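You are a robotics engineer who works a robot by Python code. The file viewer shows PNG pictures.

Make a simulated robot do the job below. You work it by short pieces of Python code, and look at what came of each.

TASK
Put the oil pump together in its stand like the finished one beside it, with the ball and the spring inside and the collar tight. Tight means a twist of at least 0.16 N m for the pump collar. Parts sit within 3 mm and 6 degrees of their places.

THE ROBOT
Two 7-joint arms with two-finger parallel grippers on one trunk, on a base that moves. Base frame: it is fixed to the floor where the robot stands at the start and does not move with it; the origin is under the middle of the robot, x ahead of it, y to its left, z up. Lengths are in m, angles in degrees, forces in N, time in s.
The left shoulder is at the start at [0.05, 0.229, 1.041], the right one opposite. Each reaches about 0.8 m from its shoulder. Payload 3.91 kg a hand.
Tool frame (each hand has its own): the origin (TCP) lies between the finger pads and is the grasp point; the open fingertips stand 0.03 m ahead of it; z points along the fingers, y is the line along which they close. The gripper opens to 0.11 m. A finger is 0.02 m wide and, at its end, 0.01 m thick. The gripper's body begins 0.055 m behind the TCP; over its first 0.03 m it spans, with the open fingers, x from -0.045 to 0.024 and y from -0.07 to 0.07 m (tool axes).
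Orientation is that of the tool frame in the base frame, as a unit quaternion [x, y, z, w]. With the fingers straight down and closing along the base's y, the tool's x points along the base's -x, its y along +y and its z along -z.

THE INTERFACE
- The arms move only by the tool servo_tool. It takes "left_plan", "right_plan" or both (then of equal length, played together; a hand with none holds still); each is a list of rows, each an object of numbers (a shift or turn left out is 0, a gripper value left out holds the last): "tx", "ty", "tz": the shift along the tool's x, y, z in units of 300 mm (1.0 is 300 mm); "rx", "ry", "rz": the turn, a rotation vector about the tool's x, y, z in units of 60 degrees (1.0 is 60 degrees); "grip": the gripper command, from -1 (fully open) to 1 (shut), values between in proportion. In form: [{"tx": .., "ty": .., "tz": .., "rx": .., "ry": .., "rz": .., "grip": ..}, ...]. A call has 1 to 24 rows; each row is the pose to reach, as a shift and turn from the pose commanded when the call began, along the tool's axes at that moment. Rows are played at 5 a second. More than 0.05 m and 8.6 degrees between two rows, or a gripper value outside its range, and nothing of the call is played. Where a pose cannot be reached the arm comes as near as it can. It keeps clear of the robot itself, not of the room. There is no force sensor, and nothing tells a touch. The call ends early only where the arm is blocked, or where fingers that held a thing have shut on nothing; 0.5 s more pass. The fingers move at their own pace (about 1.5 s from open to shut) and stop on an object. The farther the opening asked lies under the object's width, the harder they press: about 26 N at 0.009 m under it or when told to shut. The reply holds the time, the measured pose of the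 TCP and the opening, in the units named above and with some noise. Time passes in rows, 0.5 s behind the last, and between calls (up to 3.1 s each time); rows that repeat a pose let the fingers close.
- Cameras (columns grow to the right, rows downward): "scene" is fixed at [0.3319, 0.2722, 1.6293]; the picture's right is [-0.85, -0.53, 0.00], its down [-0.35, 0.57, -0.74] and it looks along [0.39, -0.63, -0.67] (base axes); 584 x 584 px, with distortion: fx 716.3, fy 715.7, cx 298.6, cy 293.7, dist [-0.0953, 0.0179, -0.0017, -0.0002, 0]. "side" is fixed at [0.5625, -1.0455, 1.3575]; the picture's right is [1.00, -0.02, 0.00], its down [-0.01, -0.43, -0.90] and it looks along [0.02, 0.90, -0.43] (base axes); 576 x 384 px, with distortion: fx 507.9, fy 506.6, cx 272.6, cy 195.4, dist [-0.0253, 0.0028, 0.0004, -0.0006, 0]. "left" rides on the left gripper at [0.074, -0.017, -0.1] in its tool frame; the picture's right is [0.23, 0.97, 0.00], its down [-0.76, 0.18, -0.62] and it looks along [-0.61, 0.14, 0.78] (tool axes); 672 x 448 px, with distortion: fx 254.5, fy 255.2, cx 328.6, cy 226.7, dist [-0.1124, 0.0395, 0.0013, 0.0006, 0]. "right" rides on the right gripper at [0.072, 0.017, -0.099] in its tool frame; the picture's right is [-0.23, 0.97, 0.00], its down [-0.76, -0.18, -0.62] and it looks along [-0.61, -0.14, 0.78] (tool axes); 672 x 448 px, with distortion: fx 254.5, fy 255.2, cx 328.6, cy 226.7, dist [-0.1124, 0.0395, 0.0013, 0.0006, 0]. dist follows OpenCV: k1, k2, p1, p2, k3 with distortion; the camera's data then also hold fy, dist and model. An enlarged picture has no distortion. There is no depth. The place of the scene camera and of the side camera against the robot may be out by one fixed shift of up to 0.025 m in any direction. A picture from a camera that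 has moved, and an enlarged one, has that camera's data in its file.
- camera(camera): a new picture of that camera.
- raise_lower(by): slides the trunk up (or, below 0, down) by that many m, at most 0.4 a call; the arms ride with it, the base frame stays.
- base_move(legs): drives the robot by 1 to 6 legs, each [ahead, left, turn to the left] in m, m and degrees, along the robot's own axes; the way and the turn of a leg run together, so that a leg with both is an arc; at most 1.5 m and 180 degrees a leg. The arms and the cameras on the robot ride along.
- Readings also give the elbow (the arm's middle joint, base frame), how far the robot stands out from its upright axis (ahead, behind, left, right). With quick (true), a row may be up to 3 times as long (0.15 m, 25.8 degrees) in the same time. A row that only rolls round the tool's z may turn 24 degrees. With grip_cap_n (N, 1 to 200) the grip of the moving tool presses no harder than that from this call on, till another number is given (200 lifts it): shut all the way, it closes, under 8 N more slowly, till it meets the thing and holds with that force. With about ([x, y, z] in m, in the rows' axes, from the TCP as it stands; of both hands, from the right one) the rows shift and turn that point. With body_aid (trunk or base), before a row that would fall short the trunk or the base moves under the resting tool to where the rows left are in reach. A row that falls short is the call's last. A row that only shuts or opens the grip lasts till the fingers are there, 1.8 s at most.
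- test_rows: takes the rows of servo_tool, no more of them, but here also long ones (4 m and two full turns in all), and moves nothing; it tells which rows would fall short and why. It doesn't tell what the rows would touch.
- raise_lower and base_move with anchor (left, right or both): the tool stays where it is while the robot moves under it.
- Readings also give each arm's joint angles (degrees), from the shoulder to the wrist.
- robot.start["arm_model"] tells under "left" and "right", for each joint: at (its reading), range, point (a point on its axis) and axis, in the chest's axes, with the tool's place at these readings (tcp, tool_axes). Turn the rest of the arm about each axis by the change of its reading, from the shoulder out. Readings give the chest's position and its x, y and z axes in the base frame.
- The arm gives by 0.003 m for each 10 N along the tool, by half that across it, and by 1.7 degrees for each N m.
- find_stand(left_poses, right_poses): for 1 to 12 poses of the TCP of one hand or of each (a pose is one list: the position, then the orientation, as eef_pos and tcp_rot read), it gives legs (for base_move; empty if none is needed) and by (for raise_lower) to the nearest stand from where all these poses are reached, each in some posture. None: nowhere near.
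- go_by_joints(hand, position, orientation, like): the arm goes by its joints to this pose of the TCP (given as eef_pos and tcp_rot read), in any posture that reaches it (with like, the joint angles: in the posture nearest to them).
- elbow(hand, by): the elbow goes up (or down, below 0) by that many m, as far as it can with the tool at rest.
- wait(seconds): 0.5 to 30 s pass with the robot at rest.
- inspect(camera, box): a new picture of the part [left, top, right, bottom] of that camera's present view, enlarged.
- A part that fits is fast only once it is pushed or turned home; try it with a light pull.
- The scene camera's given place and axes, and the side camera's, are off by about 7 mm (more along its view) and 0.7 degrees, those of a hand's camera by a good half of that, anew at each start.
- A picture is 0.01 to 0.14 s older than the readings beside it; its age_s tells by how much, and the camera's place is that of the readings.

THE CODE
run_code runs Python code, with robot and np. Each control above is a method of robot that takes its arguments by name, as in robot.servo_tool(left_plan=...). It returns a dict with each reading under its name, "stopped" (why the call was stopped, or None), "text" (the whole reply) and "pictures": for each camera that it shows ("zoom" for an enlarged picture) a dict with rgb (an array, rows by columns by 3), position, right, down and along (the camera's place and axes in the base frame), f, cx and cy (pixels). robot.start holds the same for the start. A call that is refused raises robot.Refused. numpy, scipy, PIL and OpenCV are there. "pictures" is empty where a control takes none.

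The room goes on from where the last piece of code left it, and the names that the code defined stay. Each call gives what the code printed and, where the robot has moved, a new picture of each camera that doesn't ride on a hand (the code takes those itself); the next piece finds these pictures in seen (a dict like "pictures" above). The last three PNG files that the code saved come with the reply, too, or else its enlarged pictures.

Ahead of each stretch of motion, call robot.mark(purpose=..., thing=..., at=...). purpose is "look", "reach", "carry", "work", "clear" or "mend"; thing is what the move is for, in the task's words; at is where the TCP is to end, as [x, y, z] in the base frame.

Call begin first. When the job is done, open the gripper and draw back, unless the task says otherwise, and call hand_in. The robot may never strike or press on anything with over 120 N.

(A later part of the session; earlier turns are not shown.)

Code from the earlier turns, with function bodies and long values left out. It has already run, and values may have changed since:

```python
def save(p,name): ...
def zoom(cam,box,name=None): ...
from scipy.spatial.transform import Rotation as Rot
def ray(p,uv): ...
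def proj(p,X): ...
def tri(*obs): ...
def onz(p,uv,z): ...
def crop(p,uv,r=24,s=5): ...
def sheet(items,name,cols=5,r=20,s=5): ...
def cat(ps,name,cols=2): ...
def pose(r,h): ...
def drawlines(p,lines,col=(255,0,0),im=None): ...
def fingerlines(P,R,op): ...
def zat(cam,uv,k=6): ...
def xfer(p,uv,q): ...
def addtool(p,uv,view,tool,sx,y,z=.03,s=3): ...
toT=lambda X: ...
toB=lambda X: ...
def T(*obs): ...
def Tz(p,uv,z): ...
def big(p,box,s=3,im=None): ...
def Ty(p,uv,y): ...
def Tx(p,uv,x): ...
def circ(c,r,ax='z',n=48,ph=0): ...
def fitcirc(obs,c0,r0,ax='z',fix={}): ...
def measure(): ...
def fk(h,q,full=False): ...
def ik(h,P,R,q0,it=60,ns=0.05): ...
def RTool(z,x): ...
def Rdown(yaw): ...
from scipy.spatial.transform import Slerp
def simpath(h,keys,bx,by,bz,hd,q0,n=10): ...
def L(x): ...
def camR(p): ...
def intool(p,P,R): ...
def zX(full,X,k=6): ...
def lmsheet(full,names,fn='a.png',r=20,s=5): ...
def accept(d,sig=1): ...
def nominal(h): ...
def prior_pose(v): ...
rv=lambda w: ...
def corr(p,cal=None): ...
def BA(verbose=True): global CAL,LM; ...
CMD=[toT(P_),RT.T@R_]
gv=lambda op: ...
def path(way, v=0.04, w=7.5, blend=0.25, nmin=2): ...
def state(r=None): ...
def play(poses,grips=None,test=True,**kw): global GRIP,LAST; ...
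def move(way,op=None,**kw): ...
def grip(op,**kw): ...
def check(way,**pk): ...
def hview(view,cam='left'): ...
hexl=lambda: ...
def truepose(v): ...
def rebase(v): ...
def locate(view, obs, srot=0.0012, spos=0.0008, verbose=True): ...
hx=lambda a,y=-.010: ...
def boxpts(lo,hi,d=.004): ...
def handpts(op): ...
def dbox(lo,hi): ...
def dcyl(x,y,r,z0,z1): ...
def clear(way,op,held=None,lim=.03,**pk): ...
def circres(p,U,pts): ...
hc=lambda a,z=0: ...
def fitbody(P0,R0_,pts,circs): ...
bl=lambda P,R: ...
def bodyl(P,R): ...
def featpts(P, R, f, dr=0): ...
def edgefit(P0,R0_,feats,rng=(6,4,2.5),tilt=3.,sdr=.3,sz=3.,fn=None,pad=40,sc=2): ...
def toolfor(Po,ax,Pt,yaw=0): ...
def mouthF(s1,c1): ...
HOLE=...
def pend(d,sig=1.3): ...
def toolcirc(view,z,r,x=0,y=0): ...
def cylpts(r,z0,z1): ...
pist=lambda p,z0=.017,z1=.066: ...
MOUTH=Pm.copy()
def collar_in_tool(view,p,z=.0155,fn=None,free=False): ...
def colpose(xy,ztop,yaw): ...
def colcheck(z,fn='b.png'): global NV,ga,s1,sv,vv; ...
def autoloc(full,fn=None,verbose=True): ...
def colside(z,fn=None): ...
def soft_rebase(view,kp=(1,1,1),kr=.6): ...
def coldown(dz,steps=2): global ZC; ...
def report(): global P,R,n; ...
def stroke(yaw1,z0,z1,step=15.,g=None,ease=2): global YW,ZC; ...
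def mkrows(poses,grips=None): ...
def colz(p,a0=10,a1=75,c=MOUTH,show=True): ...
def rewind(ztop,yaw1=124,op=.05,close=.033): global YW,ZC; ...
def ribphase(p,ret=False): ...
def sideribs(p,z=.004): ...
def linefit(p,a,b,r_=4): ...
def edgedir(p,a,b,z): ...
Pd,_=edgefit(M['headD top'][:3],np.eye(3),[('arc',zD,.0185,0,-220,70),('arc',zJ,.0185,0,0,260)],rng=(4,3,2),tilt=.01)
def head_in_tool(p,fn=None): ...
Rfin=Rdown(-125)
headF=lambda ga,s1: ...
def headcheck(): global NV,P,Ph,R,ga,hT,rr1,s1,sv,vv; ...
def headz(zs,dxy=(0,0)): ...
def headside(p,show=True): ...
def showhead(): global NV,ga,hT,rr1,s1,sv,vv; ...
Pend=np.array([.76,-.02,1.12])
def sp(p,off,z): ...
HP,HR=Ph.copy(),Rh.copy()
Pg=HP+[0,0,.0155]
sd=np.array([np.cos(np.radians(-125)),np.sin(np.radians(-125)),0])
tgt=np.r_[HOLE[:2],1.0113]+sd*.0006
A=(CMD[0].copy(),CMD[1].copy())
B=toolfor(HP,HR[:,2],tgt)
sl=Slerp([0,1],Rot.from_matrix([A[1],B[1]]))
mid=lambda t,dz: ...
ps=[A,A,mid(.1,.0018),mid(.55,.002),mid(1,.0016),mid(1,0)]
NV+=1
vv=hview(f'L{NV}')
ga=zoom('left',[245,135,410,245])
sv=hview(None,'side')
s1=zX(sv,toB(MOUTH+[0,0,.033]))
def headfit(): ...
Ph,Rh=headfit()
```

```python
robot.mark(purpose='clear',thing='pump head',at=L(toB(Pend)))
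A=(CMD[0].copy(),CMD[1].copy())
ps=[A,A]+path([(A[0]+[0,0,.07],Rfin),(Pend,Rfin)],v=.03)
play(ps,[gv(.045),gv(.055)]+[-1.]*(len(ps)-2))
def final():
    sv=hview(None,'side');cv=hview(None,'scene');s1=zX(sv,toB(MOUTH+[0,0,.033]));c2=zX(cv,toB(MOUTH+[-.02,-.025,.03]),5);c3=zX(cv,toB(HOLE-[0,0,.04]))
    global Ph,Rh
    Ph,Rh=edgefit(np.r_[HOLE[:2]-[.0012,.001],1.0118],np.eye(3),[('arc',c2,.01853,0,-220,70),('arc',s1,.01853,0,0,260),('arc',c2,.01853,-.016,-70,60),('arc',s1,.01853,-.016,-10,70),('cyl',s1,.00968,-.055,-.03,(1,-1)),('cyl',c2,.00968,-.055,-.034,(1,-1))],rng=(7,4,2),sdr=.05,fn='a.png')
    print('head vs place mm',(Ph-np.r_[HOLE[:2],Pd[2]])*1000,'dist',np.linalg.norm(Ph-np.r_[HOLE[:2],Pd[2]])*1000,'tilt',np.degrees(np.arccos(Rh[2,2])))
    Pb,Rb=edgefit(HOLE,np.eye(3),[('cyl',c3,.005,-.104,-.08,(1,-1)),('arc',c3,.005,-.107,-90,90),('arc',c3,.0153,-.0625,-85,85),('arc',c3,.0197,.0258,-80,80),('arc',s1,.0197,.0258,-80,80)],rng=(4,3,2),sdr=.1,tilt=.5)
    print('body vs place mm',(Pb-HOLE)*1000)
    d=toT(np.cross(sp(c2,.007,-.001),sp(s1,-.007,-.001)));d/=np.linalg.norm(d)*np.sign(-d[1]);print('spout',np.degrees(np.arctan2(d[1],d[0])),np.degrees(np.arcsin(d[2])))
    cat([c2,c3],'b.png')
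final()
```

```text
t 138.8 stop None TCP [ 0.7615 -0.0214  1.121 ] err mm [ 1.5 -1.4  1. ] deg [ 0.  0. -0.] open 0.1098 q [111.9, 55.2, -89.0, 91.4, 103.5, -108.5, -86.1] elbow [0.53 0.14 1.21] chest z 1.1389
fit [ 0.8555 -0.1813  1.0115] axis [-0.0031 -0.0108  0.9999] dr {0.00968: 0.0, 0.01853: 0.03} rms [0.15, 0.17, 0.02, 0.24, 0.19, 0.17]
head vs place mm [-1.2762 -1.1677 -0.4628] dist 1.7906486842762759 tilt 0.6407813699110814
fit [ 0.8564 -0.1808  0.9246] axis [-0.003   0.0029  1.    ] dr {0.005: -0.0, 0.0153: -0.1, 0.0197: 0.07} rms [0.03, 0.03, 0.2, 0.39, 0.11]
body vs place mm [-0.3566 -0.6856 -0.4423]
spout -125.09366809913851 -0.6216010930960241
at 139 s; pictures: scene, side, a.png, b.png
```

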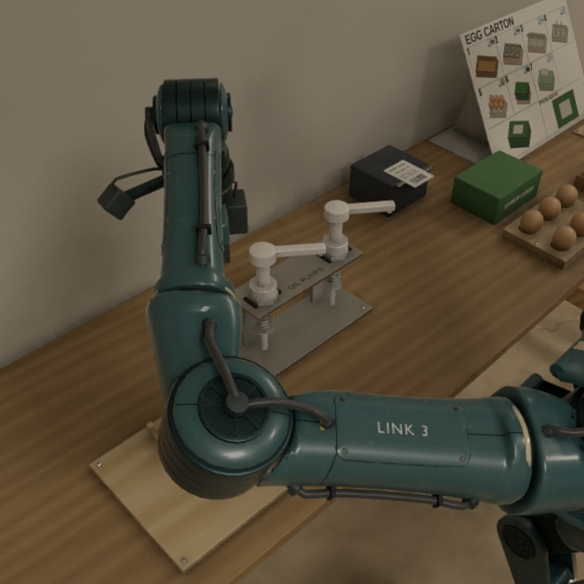

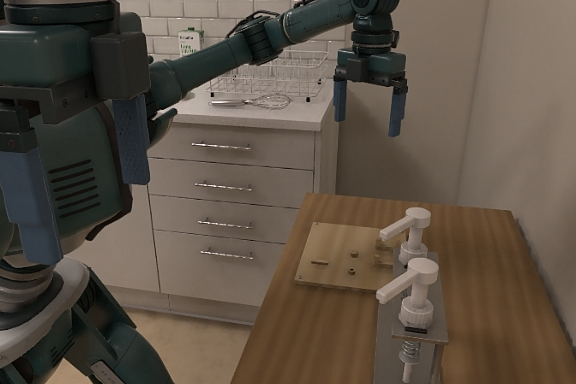

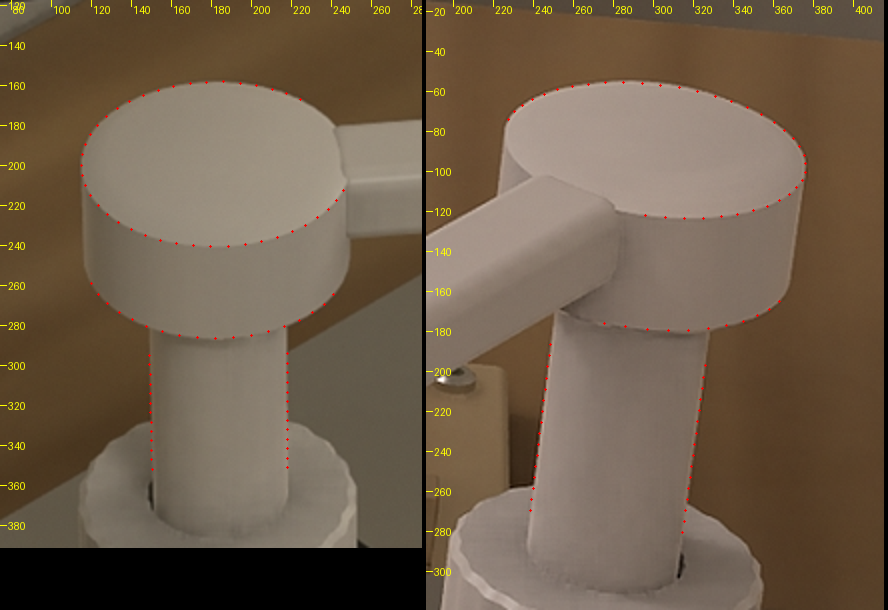

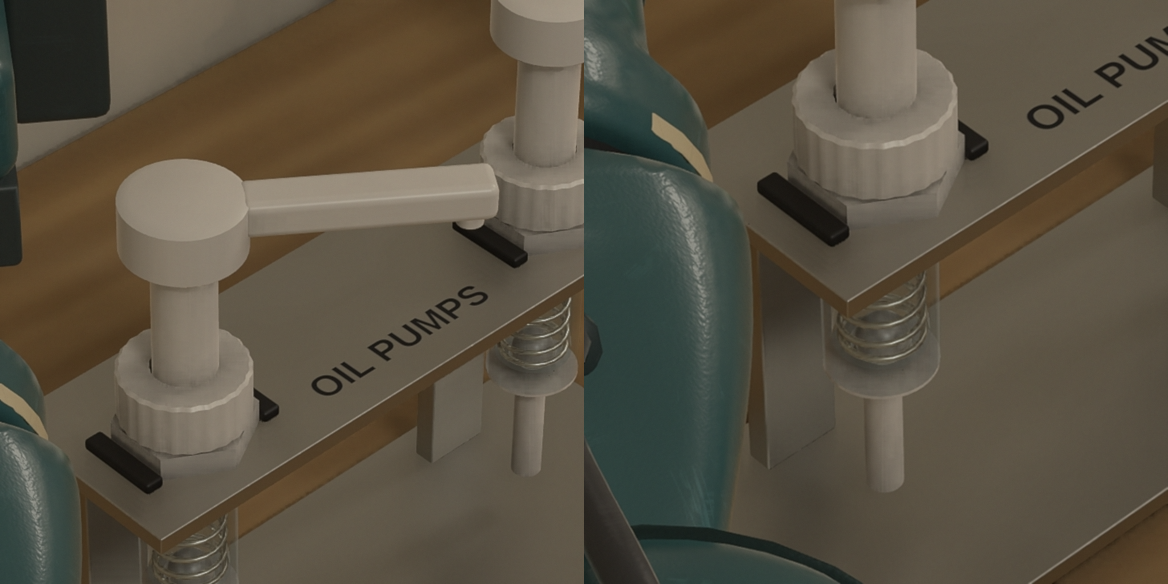

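Request:
hand_in()

```text
Handed in.
```

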